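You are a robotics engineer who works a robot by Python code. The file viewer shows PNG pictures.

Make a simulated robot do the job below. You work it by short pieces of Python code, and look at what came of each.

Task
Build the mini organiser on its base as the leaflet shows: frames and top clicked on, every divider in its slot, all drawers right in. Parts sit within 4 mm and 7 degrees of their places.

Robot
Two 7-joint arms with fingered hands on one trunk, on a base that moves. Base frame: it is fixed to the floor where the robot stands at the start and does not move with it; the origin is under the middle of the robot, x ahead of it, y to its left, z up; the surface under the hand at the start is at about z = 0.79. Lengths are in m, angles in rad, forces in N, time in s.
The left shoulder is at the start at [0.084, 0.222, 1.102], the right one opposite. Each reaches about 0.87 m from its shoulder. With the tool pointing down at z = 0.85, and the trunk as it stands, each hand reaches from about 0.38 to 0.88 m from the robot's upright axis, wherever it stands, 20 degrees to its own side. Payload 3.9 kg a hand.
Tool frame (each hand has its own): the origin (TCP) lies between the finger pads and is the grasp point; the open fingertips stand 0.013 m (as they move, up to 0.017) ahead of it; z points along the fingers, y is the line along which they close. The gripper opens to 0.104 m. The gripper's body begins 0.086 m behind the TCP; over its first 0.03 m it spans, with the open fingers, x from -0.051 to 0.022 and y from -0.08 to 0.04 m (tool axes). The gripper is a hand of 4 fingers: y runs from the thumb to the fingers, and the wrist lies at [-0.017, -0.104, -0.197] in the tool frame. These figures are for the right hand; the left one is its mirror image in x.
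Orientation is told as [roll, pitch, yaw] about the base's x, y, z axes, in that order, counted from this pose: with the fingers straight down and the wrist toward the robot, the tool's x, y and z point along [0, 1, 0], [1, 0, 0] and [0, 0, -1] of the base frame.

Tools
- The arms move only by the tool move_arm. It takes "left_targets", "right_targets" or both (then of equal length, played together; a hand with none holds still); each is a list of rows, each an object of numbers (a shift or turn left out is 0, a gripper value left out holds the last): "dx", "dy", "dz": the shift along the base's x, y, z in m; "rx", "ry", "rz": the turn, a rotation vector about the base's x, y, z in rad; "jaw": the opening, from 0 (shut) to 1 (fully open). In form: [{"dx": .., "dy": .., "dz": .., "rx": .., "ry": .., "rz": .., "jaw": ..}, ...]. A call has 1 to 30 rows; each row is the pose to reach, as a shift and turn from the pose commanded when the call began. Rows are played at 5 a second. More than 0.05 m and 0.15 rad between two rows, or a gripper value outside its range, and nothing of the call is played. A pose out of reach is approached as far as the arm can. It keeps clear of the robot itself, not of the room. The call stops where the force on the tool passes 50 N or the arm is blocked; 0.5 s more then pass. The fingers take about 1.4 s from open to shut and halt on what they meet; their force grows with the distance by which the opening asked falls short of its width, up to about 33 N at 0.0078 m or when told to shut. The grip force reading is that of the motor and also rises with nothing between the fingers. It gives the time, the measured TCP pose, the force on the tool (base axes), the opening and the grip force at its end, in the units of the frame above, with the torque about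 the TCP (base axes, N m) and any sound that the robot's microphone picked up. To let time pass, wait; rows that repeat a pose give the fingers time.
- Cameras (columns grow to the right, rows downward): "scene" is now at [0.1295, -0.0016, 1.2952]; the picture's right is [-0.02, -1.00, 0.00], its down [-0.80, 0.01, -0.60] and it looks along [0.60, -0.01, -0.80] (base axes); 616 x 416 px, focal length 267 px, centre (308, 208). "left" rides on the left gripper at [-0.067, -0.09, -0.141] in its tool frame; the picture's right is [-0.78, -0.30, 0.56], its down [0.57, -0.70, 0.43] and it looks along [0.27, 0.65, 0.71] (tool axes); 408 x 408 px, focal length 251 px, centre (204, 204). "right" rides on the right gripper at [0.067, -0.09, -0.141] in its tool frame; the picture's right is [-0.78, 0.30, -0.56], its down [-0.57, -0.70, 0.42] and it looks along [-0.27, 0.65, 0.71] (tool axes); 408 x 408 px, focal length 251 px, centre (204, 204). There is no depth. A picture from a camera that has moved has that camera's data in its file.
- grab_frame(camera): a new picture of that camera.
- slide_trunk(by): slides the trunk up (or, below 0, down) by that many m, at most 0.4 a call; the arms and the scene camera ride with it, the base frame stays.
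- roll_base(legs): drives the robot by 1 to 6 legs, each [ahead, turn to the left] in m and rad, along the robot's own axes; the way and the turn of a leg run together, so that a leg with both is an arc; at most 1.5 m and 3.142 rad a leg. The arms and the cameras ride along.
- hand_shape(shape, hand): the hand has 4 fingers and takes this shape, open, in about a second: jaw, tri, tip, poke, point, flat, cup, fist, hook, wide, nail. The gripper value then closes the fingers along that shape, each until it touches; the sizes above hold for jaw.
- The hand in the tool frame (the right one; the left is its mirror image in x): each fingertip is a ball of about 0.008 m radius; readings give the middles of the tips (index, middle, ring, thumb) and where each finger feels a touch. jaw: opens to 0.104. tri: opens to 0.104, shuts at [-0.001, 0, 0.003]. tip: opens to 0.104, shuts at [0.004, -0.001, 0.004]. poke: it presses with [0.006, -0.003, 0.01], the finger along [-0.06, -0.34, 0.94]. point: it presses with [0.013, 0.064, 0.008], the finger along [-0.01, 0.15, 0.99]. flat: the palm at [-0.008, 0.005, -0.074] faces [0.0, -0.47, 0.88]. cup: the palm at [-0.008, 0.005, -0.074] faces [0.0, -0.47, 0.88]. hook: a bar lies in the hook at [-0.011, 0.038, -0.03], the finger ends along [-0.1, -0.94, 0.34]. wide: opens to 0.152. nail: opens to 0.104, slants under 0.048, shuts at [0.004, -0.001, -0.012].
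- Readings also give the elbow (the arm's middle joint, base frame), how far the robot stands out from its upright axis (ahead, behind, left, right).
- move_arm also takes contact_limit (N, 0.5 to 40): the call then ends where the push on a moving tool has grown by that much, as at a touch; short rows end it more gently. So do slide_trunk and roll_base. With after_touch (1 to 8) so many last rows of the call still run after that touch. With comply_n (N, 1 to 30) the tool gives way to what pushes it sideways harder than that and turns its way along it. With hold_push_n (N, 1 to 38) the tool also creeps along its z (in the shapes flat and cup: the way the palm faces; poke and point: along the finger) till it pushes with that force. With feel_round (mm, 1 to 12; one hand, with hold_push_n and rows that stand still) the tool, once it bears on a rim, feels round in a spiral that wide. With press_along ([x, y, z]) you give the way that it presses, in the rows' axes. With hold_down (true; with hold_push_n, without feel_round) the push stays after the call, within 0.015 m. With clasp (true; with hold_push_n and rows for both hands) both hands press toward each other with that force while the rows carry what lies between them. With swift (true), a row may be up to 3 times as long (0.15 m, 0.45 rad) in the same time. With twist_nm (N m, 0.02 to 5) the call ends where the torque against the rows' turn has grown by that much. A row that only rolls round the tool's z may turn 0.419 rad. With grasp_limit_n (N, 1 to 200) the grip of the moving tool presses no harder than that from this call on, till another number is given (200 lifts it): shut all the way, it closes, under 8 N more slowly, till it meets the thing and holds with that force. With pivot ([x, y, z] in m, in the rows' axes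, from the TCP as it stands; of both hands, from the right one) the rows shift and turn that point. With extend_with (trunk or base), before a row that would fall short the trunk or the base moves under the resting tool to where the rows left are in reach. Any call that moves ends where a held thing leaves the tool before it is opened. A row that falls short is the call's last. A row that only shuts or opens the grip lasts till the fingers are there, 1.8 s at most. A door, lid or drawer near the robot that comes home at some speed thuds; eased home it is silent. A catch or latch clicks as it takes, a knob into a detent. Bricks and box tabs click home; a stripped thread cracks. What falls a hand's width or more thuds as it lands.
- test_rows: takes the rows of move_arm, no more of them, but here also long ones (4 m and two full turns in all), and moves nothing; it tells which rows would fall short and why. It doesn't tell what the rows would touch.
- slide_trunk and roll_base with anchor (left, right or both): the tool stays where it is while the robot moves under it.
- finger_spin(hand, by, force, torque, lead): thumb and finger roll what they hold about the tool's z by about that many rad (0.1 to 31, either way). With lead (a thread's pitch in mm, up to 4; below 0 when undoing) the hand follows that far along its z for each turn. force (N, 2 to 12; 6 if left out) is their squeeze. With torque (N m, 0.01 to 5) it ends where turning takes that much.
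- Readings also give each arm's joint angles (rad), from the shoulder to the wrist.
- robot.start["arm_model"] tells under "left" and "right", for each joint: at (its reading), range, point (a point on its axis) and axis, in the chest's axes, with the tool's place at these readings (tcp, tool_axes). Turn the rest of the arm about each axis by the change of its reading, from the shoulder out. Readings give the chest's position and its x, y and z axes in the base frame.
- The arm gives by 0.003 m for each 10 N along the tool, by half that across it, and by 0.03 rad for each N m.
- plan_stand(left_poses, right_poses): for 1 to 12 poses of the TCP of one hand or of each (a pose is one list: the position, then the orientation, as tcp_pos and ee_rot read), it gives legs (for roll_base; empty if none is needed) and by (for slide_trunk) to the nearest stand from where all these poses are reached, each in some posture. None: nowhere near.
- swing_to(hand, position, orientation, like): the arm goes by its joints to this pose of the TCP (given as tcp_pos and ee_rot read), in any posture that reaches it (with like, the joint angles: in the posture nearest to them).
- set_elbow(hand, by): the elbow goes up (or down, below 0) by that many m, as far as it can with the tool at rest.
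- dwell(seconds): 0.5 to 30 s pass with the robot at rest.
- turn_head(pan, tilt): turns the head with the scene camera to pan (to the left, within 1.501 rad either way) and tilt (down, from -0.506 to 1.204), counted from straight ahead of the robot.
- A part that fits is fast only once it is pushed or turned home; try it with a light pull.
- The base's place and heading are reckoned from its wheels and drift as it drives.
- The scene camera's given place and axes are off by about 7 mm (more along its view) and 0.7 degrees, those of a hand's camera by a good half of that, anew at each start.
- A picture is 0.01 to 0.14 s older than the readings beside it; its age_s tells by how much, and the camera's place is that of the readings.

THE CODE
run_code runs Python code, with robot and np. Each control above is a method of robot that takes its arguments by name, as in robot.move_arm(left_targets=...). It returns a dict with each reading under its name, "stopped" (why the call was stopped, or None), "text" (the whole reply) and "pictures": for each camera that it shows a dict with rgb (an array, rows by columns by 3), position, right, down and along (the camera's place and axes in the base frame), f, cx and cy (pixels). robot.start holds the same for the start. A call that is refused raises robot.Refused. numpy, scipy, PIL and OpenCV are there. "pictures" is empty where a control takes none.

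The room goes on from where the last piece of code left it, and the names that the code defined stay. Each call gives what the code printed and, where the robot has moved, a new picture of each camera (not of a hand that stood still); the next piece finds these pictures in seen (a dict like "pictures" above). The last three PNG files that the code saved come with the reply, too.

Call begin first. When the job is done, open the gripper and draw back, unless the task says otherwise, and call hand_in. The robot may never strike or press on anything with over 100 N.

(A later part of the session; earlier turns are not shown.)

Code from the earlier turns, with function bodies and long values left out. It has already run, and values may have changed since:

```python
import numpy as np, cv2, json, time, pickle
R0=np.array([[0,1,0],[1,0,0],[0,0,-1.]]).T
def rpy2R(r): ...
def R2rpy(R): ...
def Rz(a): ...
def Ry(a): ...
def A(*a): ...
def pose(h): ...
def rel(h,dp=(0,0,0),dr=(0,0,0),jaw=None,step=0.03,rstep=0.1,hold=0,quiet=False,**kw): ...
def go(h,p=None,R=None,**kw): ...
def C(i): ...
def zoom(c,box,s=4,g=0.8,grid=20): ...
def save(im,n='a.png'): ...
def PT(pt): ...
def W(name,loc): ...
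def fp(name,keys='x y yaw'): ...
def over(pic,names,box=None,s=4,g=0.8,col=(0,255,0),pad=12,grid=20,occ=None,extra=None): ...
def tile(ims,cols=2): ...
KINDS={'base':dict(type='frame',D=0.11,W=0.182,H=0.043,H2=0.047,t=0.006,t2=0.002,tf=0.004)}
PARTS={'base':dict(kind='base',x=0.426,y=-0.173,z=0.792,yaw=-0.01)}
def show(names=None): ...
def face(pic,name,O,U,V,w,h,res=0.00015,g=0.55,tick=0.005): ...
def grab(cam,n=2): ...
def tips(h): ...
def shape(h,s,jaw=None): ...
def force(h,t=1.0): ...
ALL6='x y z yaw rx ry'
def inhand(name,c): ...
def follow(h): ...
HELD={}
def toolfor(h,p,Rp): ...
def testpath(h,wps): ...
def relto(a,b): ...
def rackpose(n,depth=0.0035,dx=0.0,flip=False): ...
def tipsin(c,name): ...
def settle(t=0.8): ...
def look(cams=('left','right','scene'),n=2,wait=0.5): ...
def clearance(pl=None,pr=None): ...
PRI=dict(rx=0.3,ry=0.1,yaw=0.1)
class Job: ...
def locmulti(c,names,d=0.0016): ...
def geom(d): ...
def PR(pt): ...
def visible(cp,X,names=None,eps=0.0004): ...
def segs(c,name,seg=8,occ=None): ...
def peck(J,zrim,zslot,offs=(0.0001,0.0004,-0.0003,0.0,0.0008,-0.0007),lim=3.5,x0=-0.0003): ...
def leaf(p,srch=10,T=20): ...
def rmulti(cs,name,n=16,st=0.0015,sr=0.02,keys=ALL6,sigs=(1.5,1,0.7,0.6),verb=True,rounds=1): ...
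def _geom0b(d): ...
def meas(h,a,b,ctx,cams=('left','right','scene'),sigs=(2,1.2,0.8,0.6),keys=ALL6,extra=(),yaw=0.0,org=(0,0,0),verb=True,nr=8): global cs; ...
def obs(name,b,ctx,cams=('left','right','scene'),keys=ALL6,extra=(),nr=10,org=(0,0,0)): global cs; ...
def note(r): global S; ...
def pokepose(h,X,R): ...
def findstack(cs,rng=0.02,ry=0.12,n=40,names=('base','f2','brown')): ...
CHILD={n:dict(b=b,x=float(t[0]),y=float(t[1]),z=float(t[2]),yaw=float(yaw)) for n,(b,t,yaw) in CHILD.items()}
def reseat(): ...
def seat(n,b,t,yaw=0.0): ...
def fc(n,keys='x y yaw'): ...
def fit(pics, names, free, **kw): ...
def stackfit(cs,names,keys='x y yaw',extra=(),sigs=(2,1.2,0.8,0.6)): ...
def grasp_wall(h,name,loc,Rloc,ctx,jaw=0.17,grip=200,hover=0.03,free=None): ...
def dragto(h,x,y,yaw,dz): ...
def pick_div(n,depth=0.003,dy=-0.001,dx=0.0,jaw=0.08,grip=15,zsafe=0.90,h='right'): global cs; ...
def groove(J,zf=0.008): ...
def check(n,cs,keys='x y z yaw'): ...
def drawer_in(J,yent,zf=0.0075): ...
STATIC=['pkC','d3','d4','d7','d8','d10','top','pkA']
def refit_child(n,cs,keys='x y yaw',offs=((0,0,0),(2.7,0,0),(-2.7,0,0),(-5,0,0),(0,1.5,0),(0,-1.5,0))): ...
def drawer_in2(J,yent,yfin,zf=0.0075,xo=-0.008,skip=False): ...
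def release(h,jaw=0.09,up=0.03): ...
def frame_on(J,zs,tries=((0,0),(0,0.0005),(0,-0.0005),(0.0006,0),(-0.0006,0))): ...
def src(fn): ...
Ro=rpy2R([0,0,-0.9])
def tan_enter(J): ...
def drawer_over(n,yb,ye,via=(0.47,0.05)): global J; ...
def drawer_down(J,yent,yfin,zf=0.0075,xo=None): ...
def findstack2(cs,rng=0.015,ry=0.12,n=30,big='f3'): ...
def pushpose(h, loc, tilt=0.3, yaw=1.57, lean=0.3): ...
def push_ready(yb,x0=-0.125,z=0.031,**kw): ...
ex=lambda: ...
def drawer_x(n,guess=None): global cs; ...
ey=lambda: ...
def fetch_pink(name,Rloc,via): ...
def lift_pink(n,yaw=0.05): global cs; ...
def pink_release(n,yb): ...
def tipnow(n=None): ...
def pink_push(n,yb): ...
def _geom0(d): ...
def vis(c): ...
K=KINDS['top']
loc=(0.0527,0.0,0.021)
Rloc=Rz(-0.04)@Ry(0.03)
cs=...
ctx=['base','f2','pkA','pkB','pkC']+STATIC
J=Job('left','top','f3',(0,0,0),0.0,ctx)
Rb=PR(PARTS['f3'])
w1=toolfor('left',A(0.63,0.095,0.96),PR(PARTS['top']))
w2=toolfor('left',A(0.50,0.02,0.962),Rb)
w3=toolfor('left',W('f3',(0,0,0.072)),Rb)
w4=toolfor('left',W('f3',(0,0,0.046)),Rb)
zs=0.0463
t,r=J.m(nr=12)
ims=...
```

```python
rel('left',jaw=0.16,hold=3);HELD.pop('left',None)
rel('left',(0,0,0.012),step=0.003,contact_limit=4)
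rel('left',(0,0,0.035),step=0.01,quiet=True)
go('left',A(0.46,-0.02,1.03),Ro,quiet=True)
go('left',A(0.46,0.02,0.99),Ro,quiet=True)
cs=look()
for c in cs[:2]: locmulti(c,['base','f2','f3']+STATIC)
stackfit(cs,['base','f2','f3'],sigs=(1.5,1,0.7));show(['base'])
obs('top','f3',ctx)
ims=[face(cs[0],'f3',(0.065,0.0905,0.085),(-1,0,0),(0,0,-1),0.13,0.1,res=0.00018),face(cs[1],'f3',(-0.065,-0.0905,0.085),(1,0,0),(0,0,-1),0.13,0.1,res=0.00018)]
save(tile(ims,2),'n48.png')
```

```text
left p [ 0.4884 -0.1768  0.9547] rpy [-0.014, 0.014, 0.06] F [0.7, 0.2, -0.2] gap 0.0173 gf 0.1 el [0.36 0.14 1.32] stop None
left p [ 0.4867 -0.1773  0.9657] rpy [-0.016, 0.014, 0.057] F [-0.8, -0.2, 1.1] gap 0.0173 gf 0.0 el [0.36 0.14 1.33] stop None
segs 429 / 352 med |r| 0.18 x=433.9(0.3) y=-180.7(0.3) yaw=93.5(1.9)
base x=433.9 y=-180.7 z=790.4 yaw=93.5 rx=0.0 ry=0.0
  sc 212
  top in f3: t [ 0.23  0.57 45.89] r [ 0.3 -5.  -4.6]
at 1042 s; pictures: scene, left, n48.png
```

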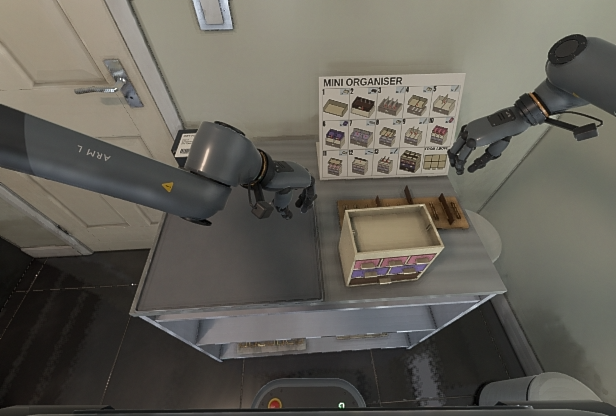

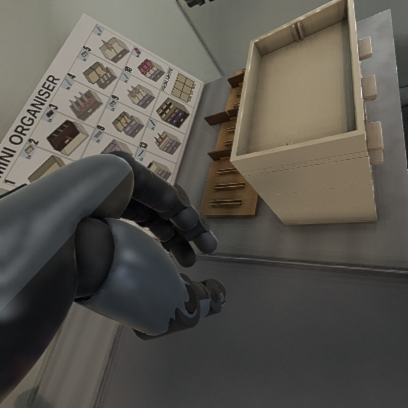

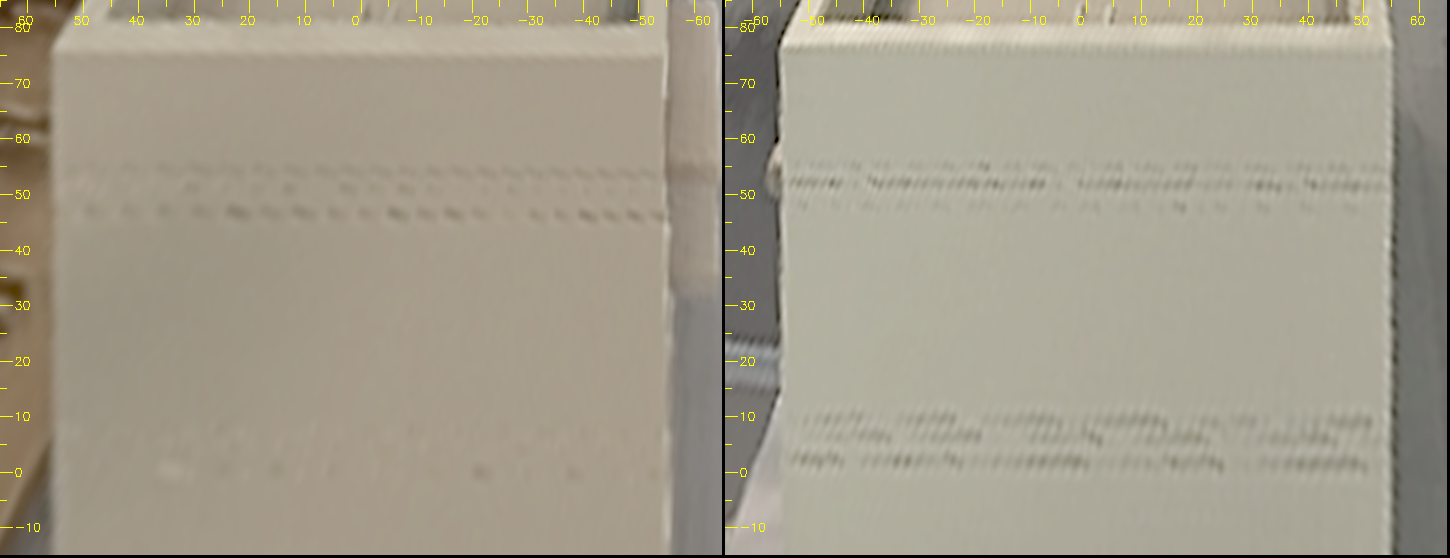

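```python
seat('top','f3',(0,0,0.0462))
go('left',A(0.45,-0.05,1.04),Ro,quiet=True)
shape('left','poke');settle(1.5);tips('left')
R=Rz(-1.0)@Ry(-0.3)@R0
X=W('top',(0.0,0.0,0.008));p=pokepose('left',X,R)
if testpath('left',[(p+A(0,0,0.07),R),(p,R)]):
    go('left',p+A(0,0,0.07),R,quiet=True);go('left',p+A(0,0,0.025),R,step=0.01,contact_limit=4)
    c=look(['left'])[0];locmulti(c,['top','f3']+STATIC);T=tipsin(c,'top')[0]
    rel('left',PR(PARTS['top'])@A(-T[0],-T[1],0.024-T[2]),step=0.005,contact_limit=3)
    r=rel('left',(0,0,-0.014),step=0.001,contact_limit=3);force('left')
```

```text
tips [[-0.0058, -0.0131, -0.0033], [0.0104, -0.0038, -0.044], [0.0298, -0.0072, -0.0543], [-0.0182, -0.0014, -0.0349]] []
5 every row is in reach
left p [ 0.4411 -0.1766  0.9727] rpy [-0.003, -0.297, -0.996] F [-0.3, 0.1, -0.8] gap 0.0002 gf 0.1 el [0.37 0.29 1.25] stop None
  tips in top [[-6.3, 12.6, 42.3], [8.2, 21.9, 84.8], [22.4, 36.5, 93.6], [-14.8, 4.2, 76.9]]
left p [ 0.4477 -0.1903  0.9544] rpy [-0.003, -0.295, -0.996] F [0.3, -0.2, 0.3] gap 0.0002 gf 0.0 el [0.38 0.28 1.24] stop None
left p [ 0.4483 -0.1893  0.9449] rpy [-0.003, -0.295, -0.996] F [0.3, 0.0, -0.3] gap 0.0002 gf 0.1 el [0.38 0.28 1.22] stop stopped in row 12 (left hand): the force on the tool changed by as much as 
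   SOUND>> 1056.4 heard: snap
  dwell left F [0.5, -0.1, 3.9] T [-0.02, 0.05, 0.0]
at 1056 s; pictures: scene, left
```

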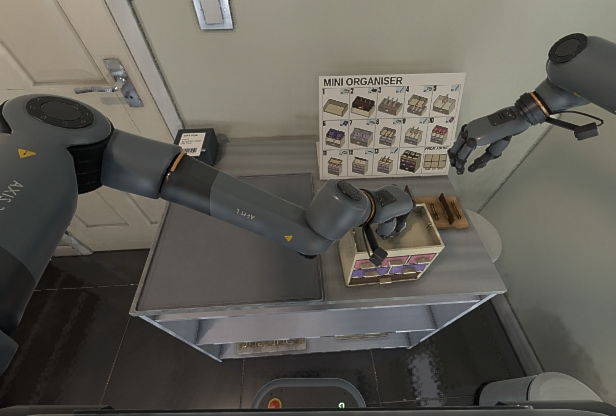

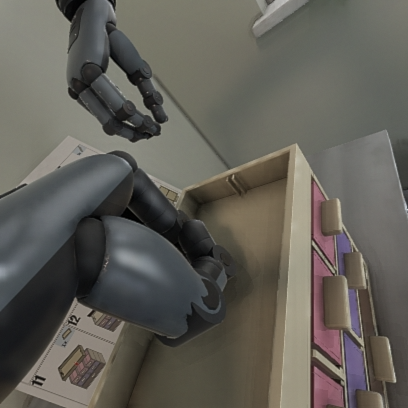

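```python
rel('left',(0,0,0.01),step=0.003,quiet=True);rel('left',(0,0,0.07),step=0.02,quiet=True)
c_in=grab('left')
go('left',A(0.46,-0.02,1.03),Ro,quiet=True)
shape('left','tri',0.1)
go('left',A(0.46,-0.02,1.01),Ro,quiet=True)
cs=look()
for c in cs[:2]: locmulti(c,['base','f2','f3','top']+STATIC)
stackfit(cs,['base','f2','f3','top'],sigs=(1.5,1,0.7));show(['base'])
check('top',cs,ALL6);reseat()
b=0.0904-0.0052-0.004
ims=[face(cs[0],'top',(0.02,-b,0.036),(-1,0,0),(0,0,-1),0.04,0.036,res=0.00007),face(cs[1],'top',(-0.02,b,0.036),(1,0,0),(0,0,-1),0.04,0.036,res=0.00007),
     face(cs[0],'top',(0.06,0.095,0.0298),(0,-1,0),(-1,0,0),0.19,0.12,res=0.00025)]
save(tile(ims,3),'n49.png')
```

```text
segs 771 / 755 med |r| 0.26 x=433.7(0.2) y=-180.7(0.2) yaw=90.1(1.1)
base x=433.7 y=-180.7 z=790.4 yaw=90.1 rx=0.0 ry=0.0
segs 387 / 408 med |r| 0.26 x=433.8(0.1) y=-180.7(0.1) z=929.1(0.1) yaw=89.2(1.1) rx=-0.1(1.3) ry=-4.4(2.7)
  top in f3: t [ 0.05 -0.05 46.13] r [-0.1 -4.4 -1. ]
at 1065 s; pictures: scene, left, n49.png
```

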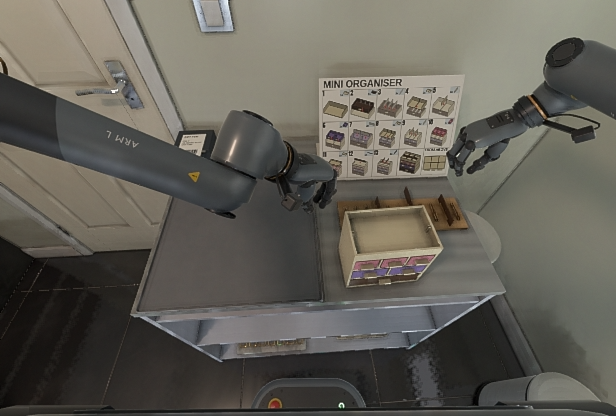

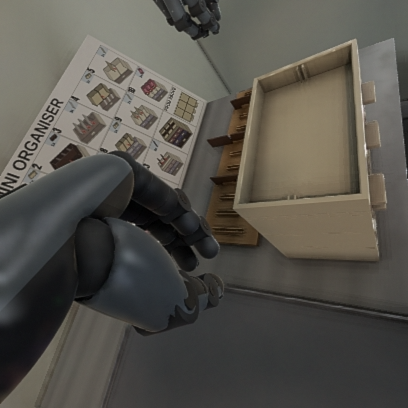

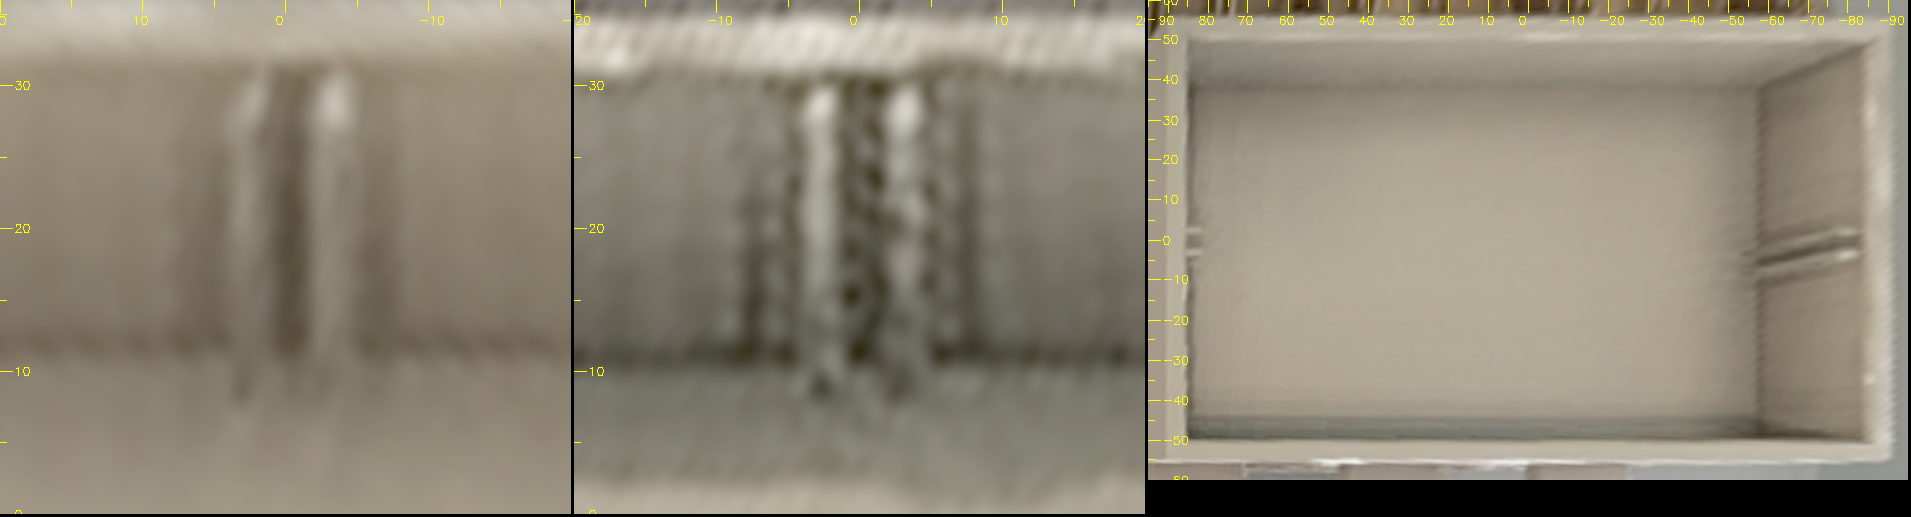

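```python
q,R=rackpose('d7');print(q)
yb=PARTS['base']['yaw']
pT=W('top',(0,0,0.027))
for yw in(yb,yb+np.pi):
    Rf=rpy2R([0,0,yw]);Rm=rpy2R([0,0,(yw+1.6)/2])
    print(yw,end=' ');testpath('right',[(A(q[0],q[1],1.0),R),(q,R),(A(q[0],q[1],1.01),R),(A(0.53,-0.24,1.01),Rm),(pT+A(0,0,0.05),Rf),(pT,Rf)])
    print(clearance(None,(pT,Rf)))
```

```text
[ 0.5888 -0.3065  0.823 ]
0.09014394620769817 18 every row is in reach
0.08426550025078666
3.2317365997974914 18 every row is in reach
0.06648002864011178
at 1065 s; pictures: scene
```

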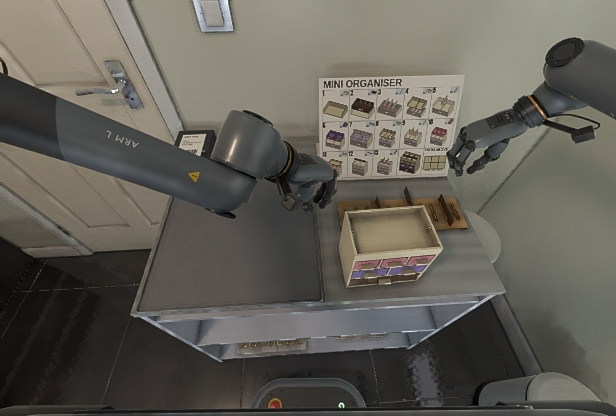

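```python
STATIC[:]=['d4','d10']
go('left',A(0.46,0.02,1.01),Ro,quiet=True)
if pick_div('d7',zsafe=0.99):
    p,R=pose('right');go('right',A(p[0],p[1],1.01),R,quiet=True);follow('right')
    cs=look();follow('right')
    for c in cs[:2]: locmulti(c,['top','f3','f2','base']+STATIC)
    rmulti(cs,'d7',n=20,st=0.002,sr=0.03,sigs=(3,2,1.2,0.8,0.6),rounds=2);inhand('d7',cs[1]);show(['d7'])
    save(tile([over(c,['d7'],s=640,g=0.55,pad=20) for c in cs],3),'n50.png')
```

```text
segs 106 / 112 med |r| 0.19 rx=73.3(10.8)
right p [ 0.5877 -0.3086  0.8226] rpy [0.007, 0.005, 1.604] F [1.1, -0.9, 0.4] gap 0.0087 gf 0.2 el [ 0.28 -0.41  1.16] stop None
  tips [[0.0072, 0.0076, 0.0026], [-0.0116, 0.0085, 0.0041], [-0.0297, -0.0069, -0.0559], [0.0004, -0.0061, 0.0026]] [('right_touch', [[0.0088, 0.0035, 0.003], [-0.0105, 0.0031, 0.0044], None, [-0.0015, 0.0002, 0.0033]])]
  in hand [-1.   3.2 21.4] [   57.   -67. -1569.]
right p [ 0.5889 -0.3087  0.8413] rpy [0.008, 0.005, 1.604] F [-0.4, 0.2, -0.8] gap 0.0002 gf 15.3 el [ 0.28 -0.42  1.17] stop None
  rmulti d7 [(57, (0.0, 0.0, 0.0)), (57, (-0.0, -0.0, 0.0)), (57, (0.0, -0.0, -0.0)), (57, (0.0, 0.0, 0.0)), (57, (0.0, 0.0, 0.0))]
  in hand [-0.2 -0.6 20.7] [  -17.    40. -1673.]
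d7 x=589.1 y=-308.7 z=990.3 yaw=-66.6 rx=-44.0 ry=19.8
at 1078 s; pictures: scene, right, left, n50.png
```

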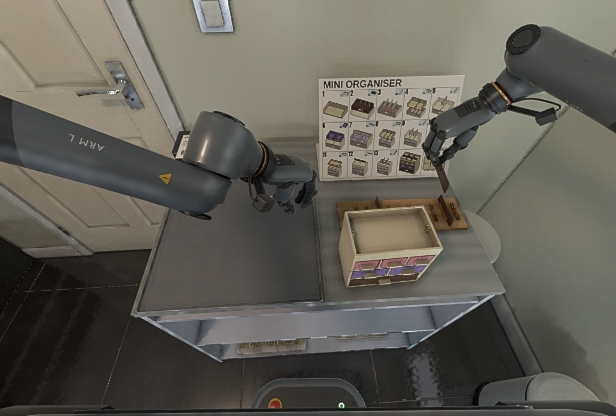

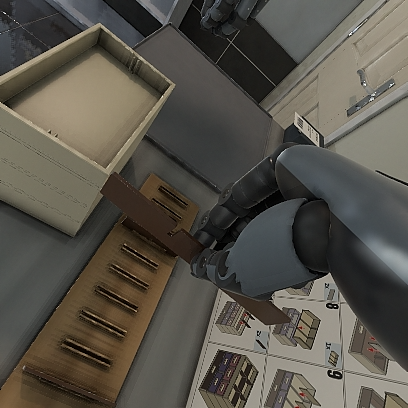

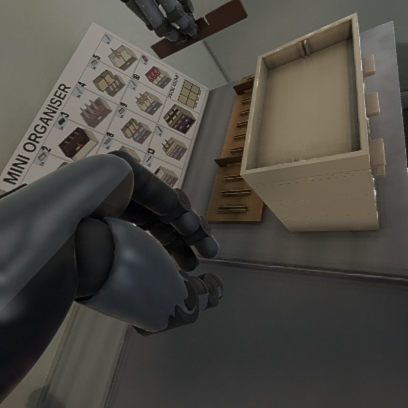

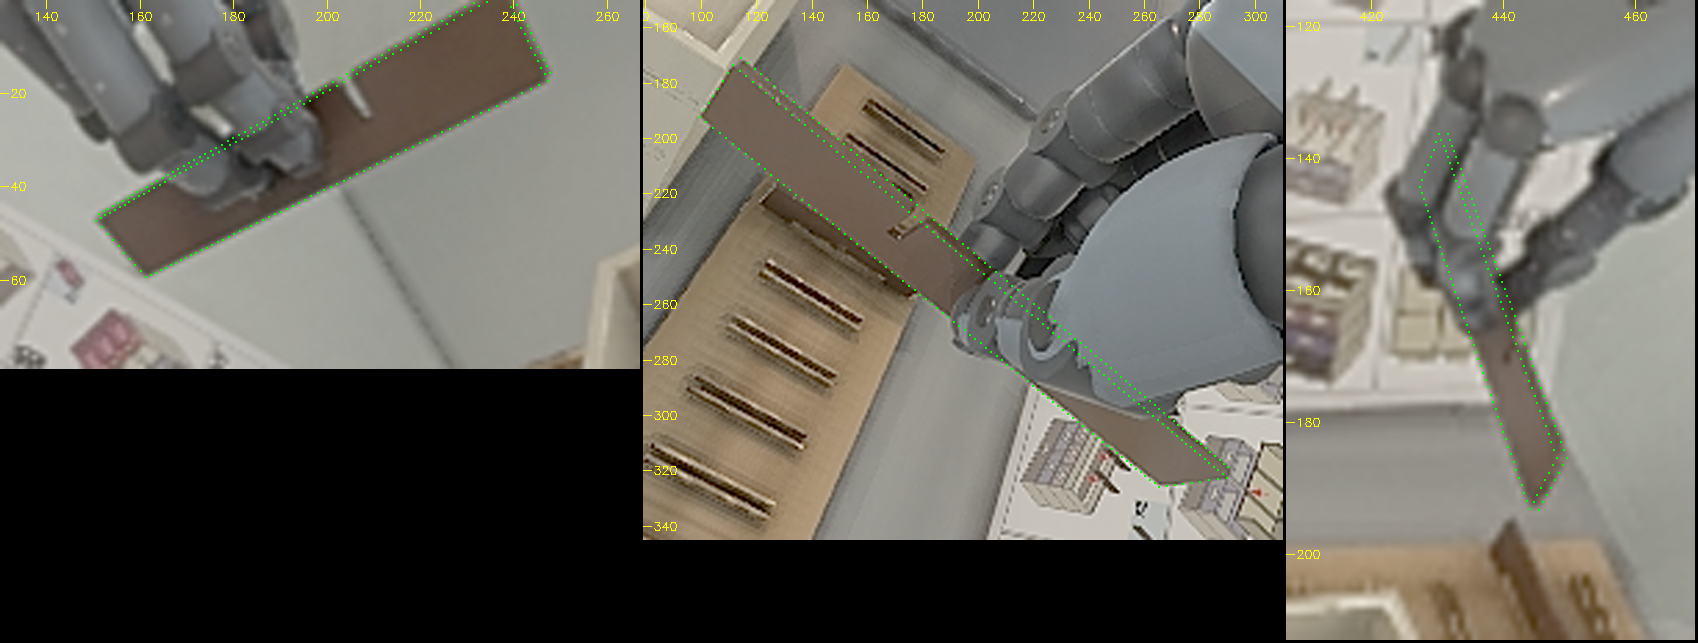

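```python
ctx=['f3','f2','base']+STATIC
J=Job('right','d7','top',(0,0,0),np.pi/2,ctx);Rp=PR(PARTS['top'])@Rz(np.pi/2)
w1=toolfor('right',A(0.52,-0.25,0.99),Rz(0.8));w2=toolfor('right',W('top',(0,0,0.055)),Rp);w3=toolfor('right',W('top',(0,0,0.006)),Rp)
pl=A(0.47,0.0,1.0)
print(w2[0],R2rpy(w2[1]),clearance((pl,Ro),w2),clearance((pl,Ro),w3))
if testpath('right',[w1,w2,w3]):
    for w in(w1,w2): go('right',*w,step=0.02,rstep=0.07,quiet=True)
    follow('right');go('left',pl,Ro,quiet=True)
    J.m(sigs=(3,2,1.2,0.8,0.6),nr=12);J.to((0,0,0.04));J.m(nr=12)
    J.show('n51.png',n=2,size=900,both=True,pad=10)
```

```text
[ 0.4339 -0.1812  1.0049] [-0.0157 -0.035  -2.9491] 0.0877053100659733 0.07810206802998994
9 every row is in reach
  d7/top t [ 0.99  2.72 55.19] r [ 32. -14. -29.] | hand [-0.7 -0.2 21. ] | sc 61/70 F [-0.24, -0.03, 0.13]
  d7/top t [ 0.69  0.25 40.69] r [  3.   1. -13.] | hand [-0.8 -0.7 20.3] | sc 55/63 F [-0.36, -0.24, -0.16]
at 1087 s; pictures: scene, right, left, n51.png
```

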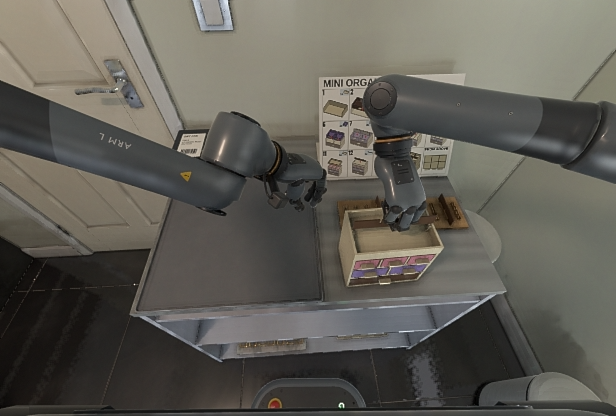

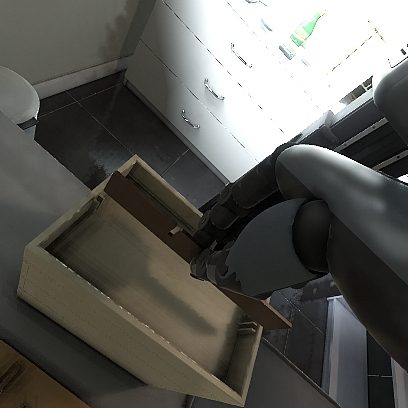

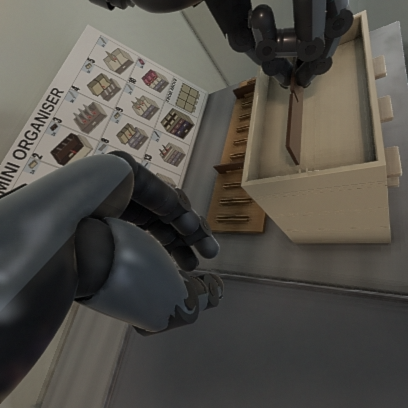

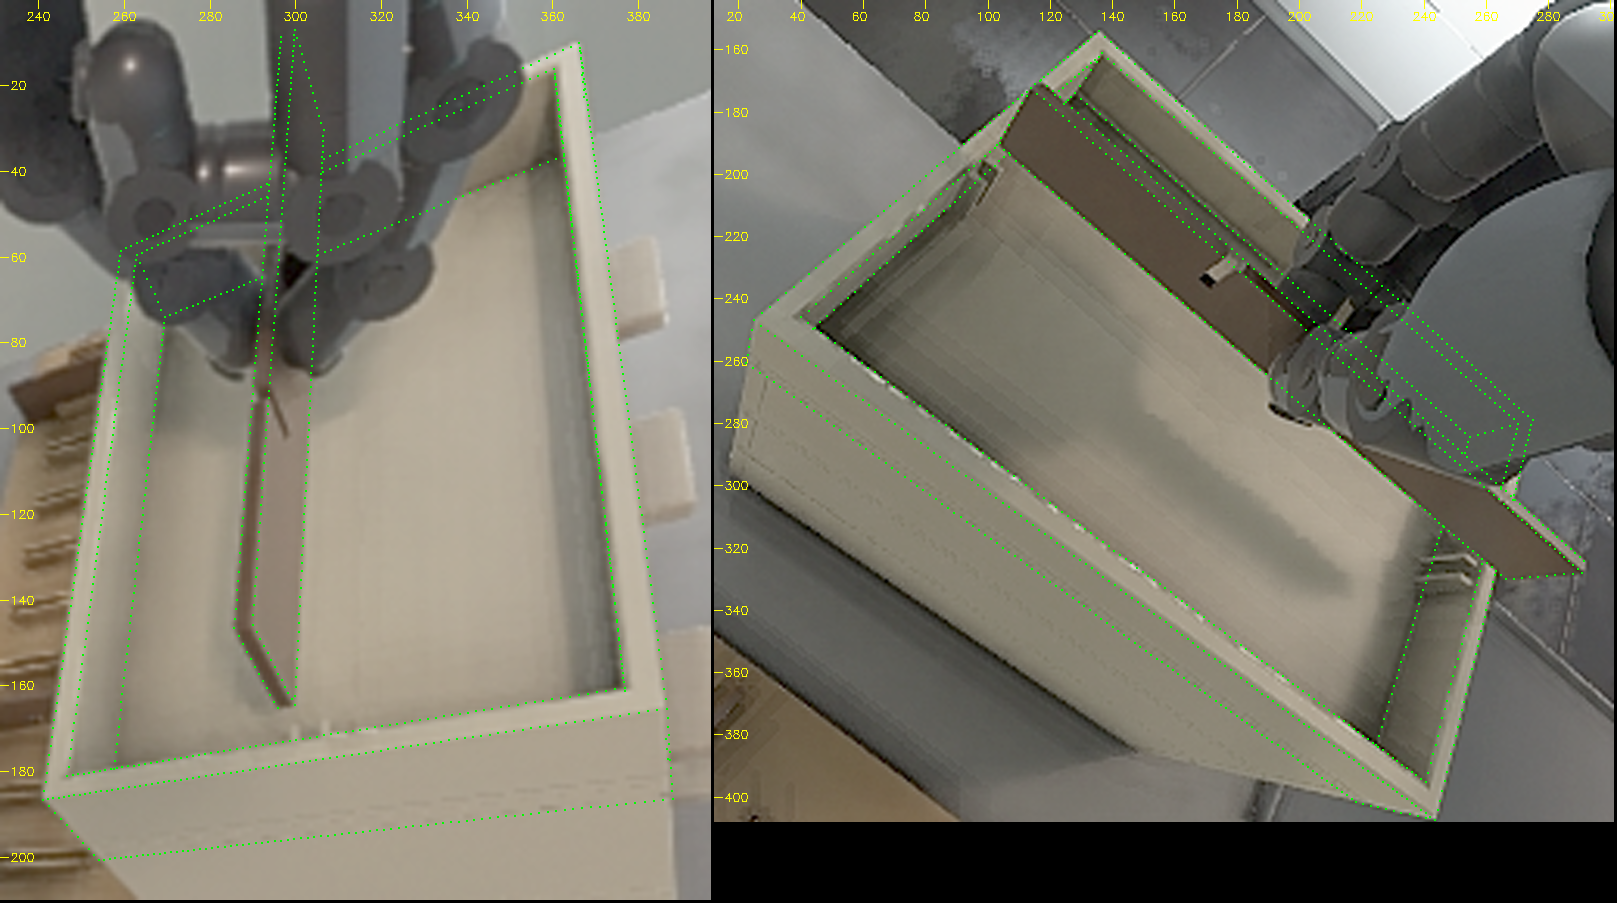

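```python
Kd=KINDS['dl'];fit(cs,['d7'],fp('d7',ALL6)+[(Kd,'L'),(Kd,'H')],sigs=(0.8,0.6),prior=PRI);inhand('d7',cs[1]);relto('d7','top')
def ends(J,L): return np.round([(J.t[1]+s*J.r[2]*L/2)*1000 for s in(-1,1)],2),np.round([(J.t[2]-s*J.r[1]*L/2)*1000 for s in(-1,1)],1)
for k in range(6):
    J.to((0,0,0.0322));t,r=J.m(nr=10);e,z=ends(J,0.168);print('   ends',e,z)
    if np.abs(e).max()<0.5 and abs(t[0])<0.0006 and abs(r[1])<0.01: break
res=rel('right',(0,0,0.0225-t[2]),contact_limit=2.0,step=0.001);J.m(nr=10);print(ends(J,0.168))
J.show('n52.png',n=2,size=900,pad=15)
```

```text
segs 63 / 66 med |r| 0.05 x=433.4(0.2) y=-180.0(0.6) z=969.8(0.5) yaw=1648.3(4.0) rx=4.4(8.5) ry=0.5(7.3) L=168.5(1.1) H=25.1(0.4)
  in hand [-0.9 -0.7 20.4] [    0.    -5. -1713.]
  d7 in top: t [-0.28  0.73 40.6 ] r [   3.1    3.8 1558.2]
  d7/top t [ 0.43 -0.24 31.18] r [8. 0. 2.] | hand [-0.8 -0.1 21.2] | sc 60/67 F [-0.01, 0.31, 0.02]
   ends [-0.4  -0.08] [31.2 31.2]
right p [ 0.4351 -0.1793  0.9732] rpy [0.003, -0.006, -2.909] F [-0.3, -0.3, -0.6] gap 0.0002 gf 15.2 el [ 0.31 -0.4   1.23] stop None
  d7/top t [ 0.09  0.07 22.67] r [  0. -20.  -1.] | hand [-1.  -0.2 21.5] | sc 57/64 F [0.39, 0.15, -0.14]
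(array([ 0.14, -0.  ]), array([21. , 24.4]))
at 1091 s; pictures: scene, right, n52.png
```

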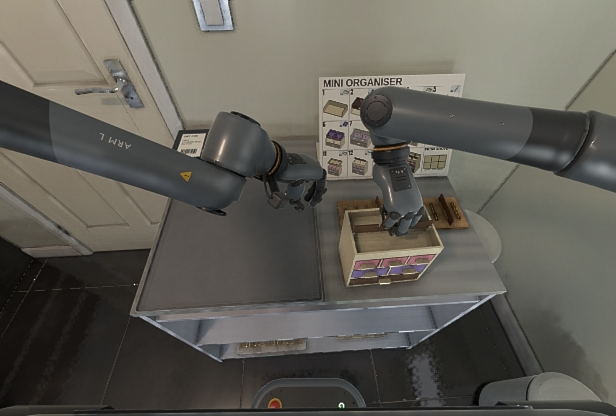

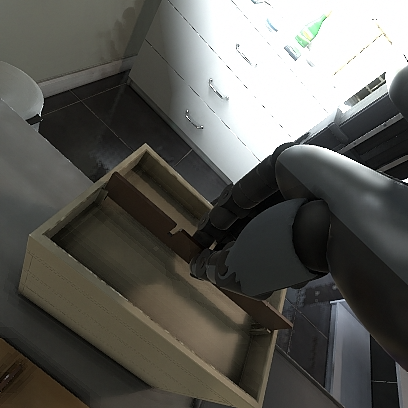

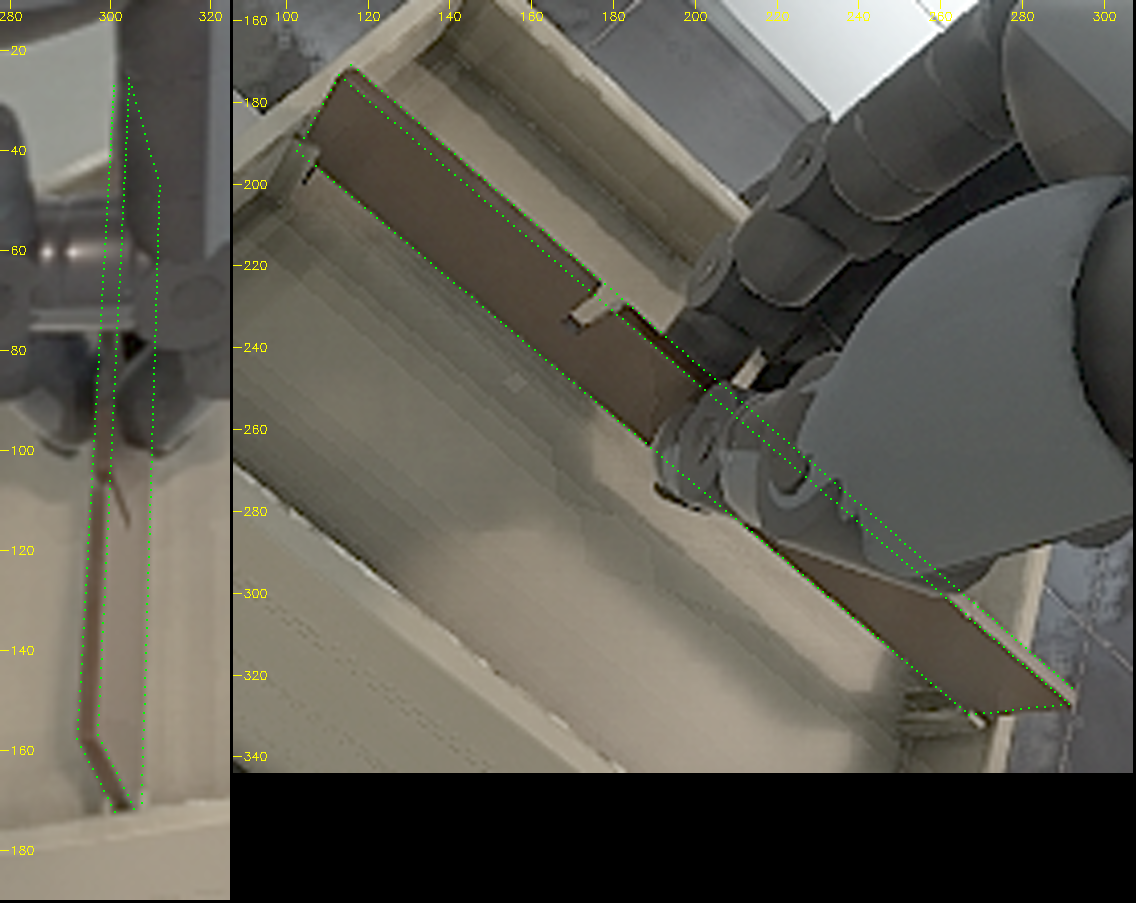

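```python
res=rel('right',(0,0,-0.008),contact_limit=2.5,step=0.001);J.m(nr=6);print(ends(J,0.168))
if not res['stopped']:
    res=rel('right',(0,0,0.004-J.t[2]),contact_limit=4,step=0.001);J.m(nr=6);print(ends(J,0.168))
J.show('n53.png',n=2,size=900,pad=15)
```

```text
right p [ 0.4354 -0.181   0.9657] rpy [0.003, -0.006, -2.909] F [0.7, 0.7, -0.9] gap 0.0002 gf 15.8 el [ 0.32 -0.41  1.24] stop None
  d7/top t [-0.08 -0.18 14.32] r [ -0. -26.   1.] | hand [-1.3 -0.8 20.6] | sc 52/63 F [0.35, -0.1, -0.1]
(array([-0.26, -0.11]), array([12.2, 16.5]))
right p [ 0.4351 -0.1815  0.9582] rpy [0.003, -0.006, -2.909] F [0.4, -0.5, 0.6] gap 0.0002 gf 15.4 el [ 0.31 -0.4   1.24] stop stopped in row 10 (right hand): the force on the tool changed by as much as
  d7/top t [-1.97  0.05  7.78] r [-0.  1. -0.] | hand [ 0.6 -0.1 21.2] | sc 46/62 F [0.41, 0.45, 0.77]
(array([0.09, 0.02]), array([7.9, 7.7]))
at 1097 s; pictures: scene, right, n53.png
```

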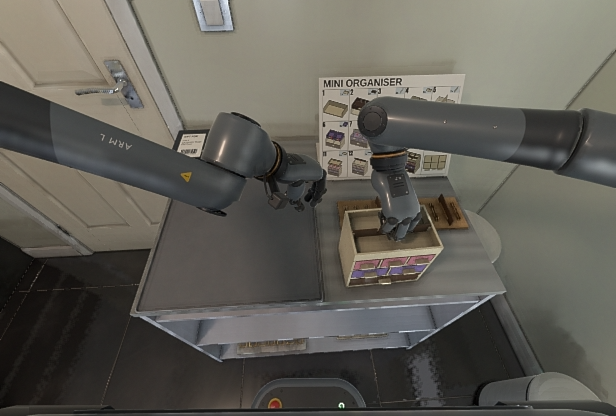

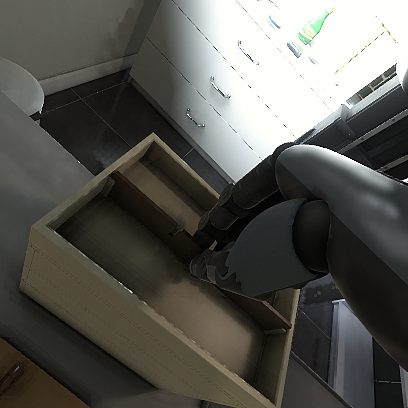

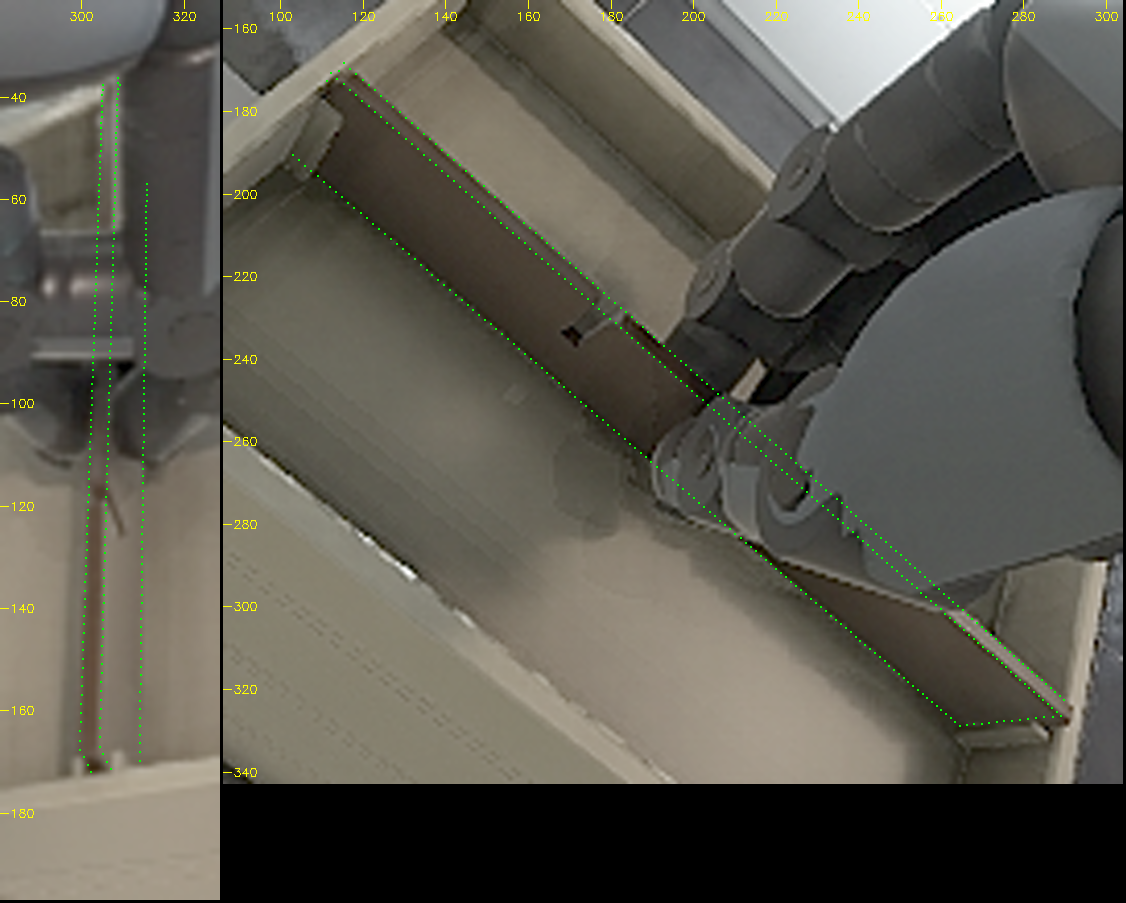

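```python
release('right');rel('right',(0,0,0.025),quiet=True)
seat('d7','top',(0,0,0.008),np.pi/2)
c1=look(['right'])[0];locmulti(c1,['top']+ctx)
go('right',A(0.50,-0.26,1.03),rpy2R([0,0,2.4]),quiet=True)
cs=look()
for c in cs[:2]: locmulti(c,['top']+ctx)
stackfit(cs,['base','f2','f3','top'],sigs=(1.5,1,0.7));show(['base'])
check('d7',cs+[c1],'x y z yaw');reseat()
ims=[face(c1,'top',(0.0015,-0.09,0.042),(0,1,0),(0,0,-1),0.18,0.04,res=0.0001),face(cs[1],'top',(0.0015,-0.09,0.042),(0,1,0),(0,0,-1),0.18,0.04,res=0.0001),face(cs[2],'top',(-0.0015,-0.09,0.042),(0,1,0),(0,0,-1),0.18,0.04,res=0.0001)]
save(tile(ims,1),'n54.png')
```

```text
segs 663 / 646 med |r| 0.19 x=433.9(0.2) y=-181.2(0.2) yaw=89.8(1.1)
base x=433.9 y=-181.2 z=790.4 yaw=89.8 rx=0.0 ry=0.0
segs 131 / 132 med |r| 0.18 x=433.9(0.1) y=-182.2(0.5) z=937.3(0.2) yaw=1659.6(2.0)
  d7 in top: t [-0.14 -1.01  8.05] r [   0.     0.  1569.7]
at 1104 s; pictures: scene, right, n54.png
```

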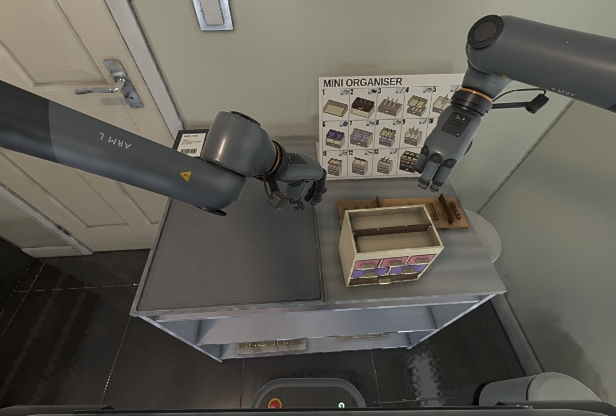

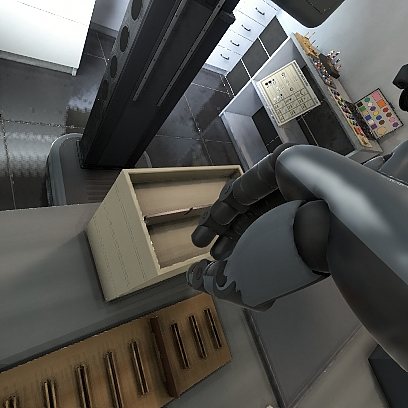

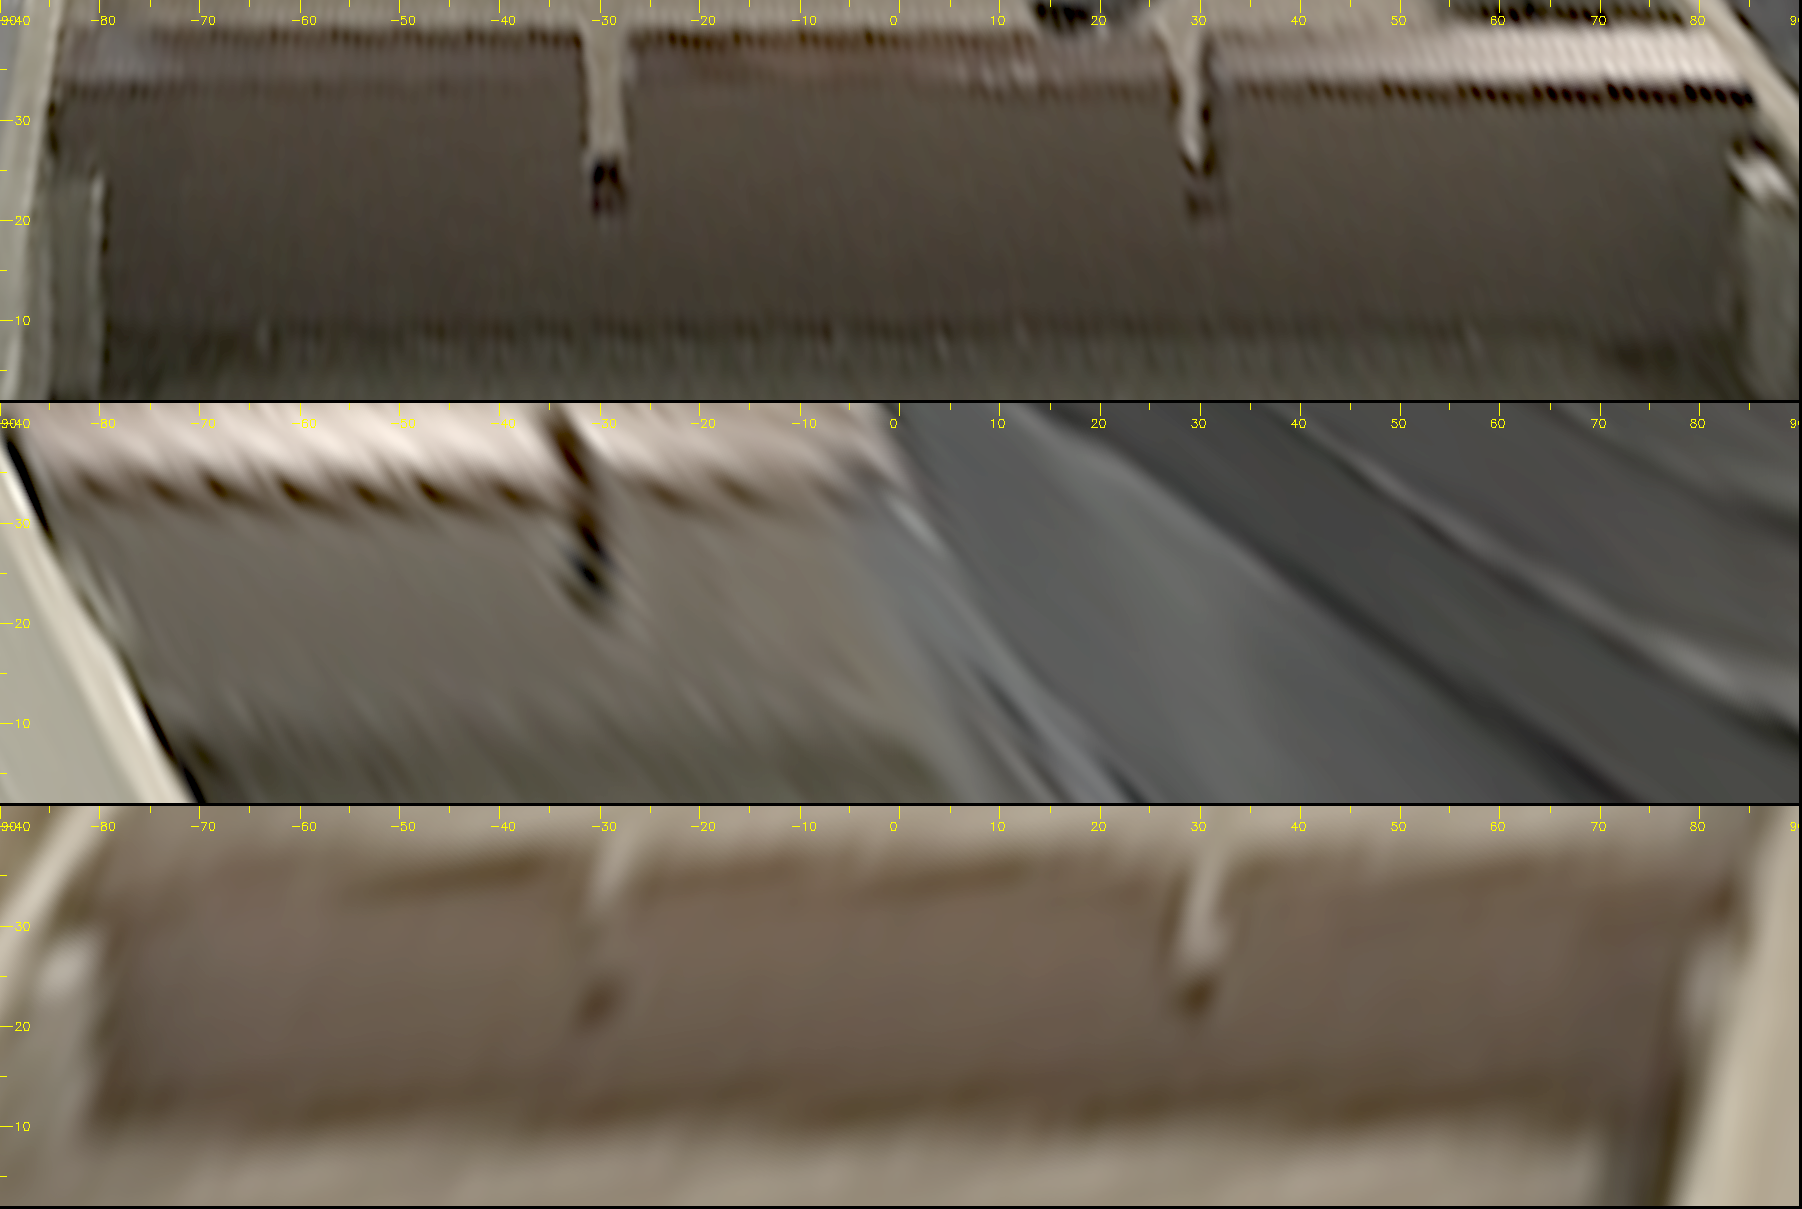

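```python
Ks=KINDS['ds'];dH=Ks['H']-0.0251;Ks['H']=0.0251
for n in('d4','d10'): PARTS[n]['z']+=dH
CHILD['d7']['y']=0.0;reseat()
STATIC[:]=['d10']
q,R=rackpose('d4',0.003,0.024);print(q)
cp=q+R@A(0.067,-0.09,-0.141);print('camera in top frame',PR(PARTS['top']).T@(cp-PT(PARTS['top'])))
if testpath('right',[(A(q[0],q[1],1.03),R),(q,R)]) and pick_div('d4',dx=0.024,zsafe=0.99):
    p,R=pose('right');go('right',A(p[0],p[1],1.01),R,quiet=True);follow('right')
    cs=look();follow('right')
    for c in cs[:2]: locmulti(c,['top','f3','f2','base']+STATIC)
    rmulti(cs,'d4',n=20,st=0.002,sr=0.04,sigs=(4,2.5,1.2,0.8,0.6),rounds=2);inhand('d4',cs[1]);show(['d4'])
    save(tile([over(c,['d4'],s=640,g=0.55,pad=20) for c in cs],3),'n55.png')
```

```text
[ 0.6098 -0.2094  0.8242]
camera in top frame [ 0.1005 -0.1298  0.036 ]
8 every row is in reach
segs 59 / 69 med |r| 0.08 rx=34.8(19.8)
right p [ 0.6091 -0.2131  0.8231] rpy [-0.003, -0.004, 1.605] F [0.3, 0.0, 0.6] gap 0.0072 gf 0.1 el [ 0.32 -0.38  1.18] stop None
  tips [[0.0065, 0.0085, 0.0038], [-0.0114, 0.0074, 0.0042], [-0.0307, -0.0047, -0.0635], [0.0001, -0.0062, 0.0038]] [('right_touch', [[0.0088, 0.0028, 0.0042], [-0.0109, 0.0018, 0.0042], None, [-0.0004, -0.0002, 0.0025]])]
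  in hand [22.9  3.5 21.7] [   29.   -22. -1574.]
right p [ 0.6098 -0.2131  0.8408] rpy [-0.003, -0.004, 1.605] F [1.0, -0.5, -0.3] gap 0.0 gf 15.0 el [ 0.32 -0.39  1.19] stop None
  rmulti d4 [(48, (0.0, 0.0, 0.0)), (48, (-0.0, 0.0, -0.0)), (48, (-0.0, 0.0, -0.0)), (48, (-0.0, 0.0, -0.0)), (48, (-0.0, 0.0, -0.0))]
  in hand [22.8  0.7 21.4] [  -92.    27. -1664.]
d4 x=586.4 y=-214.0 z=985.9 yaw=-60.2 rx=-69.9 ry=-47.5
at 1119 s; pictures: scene, right, n55.png
```

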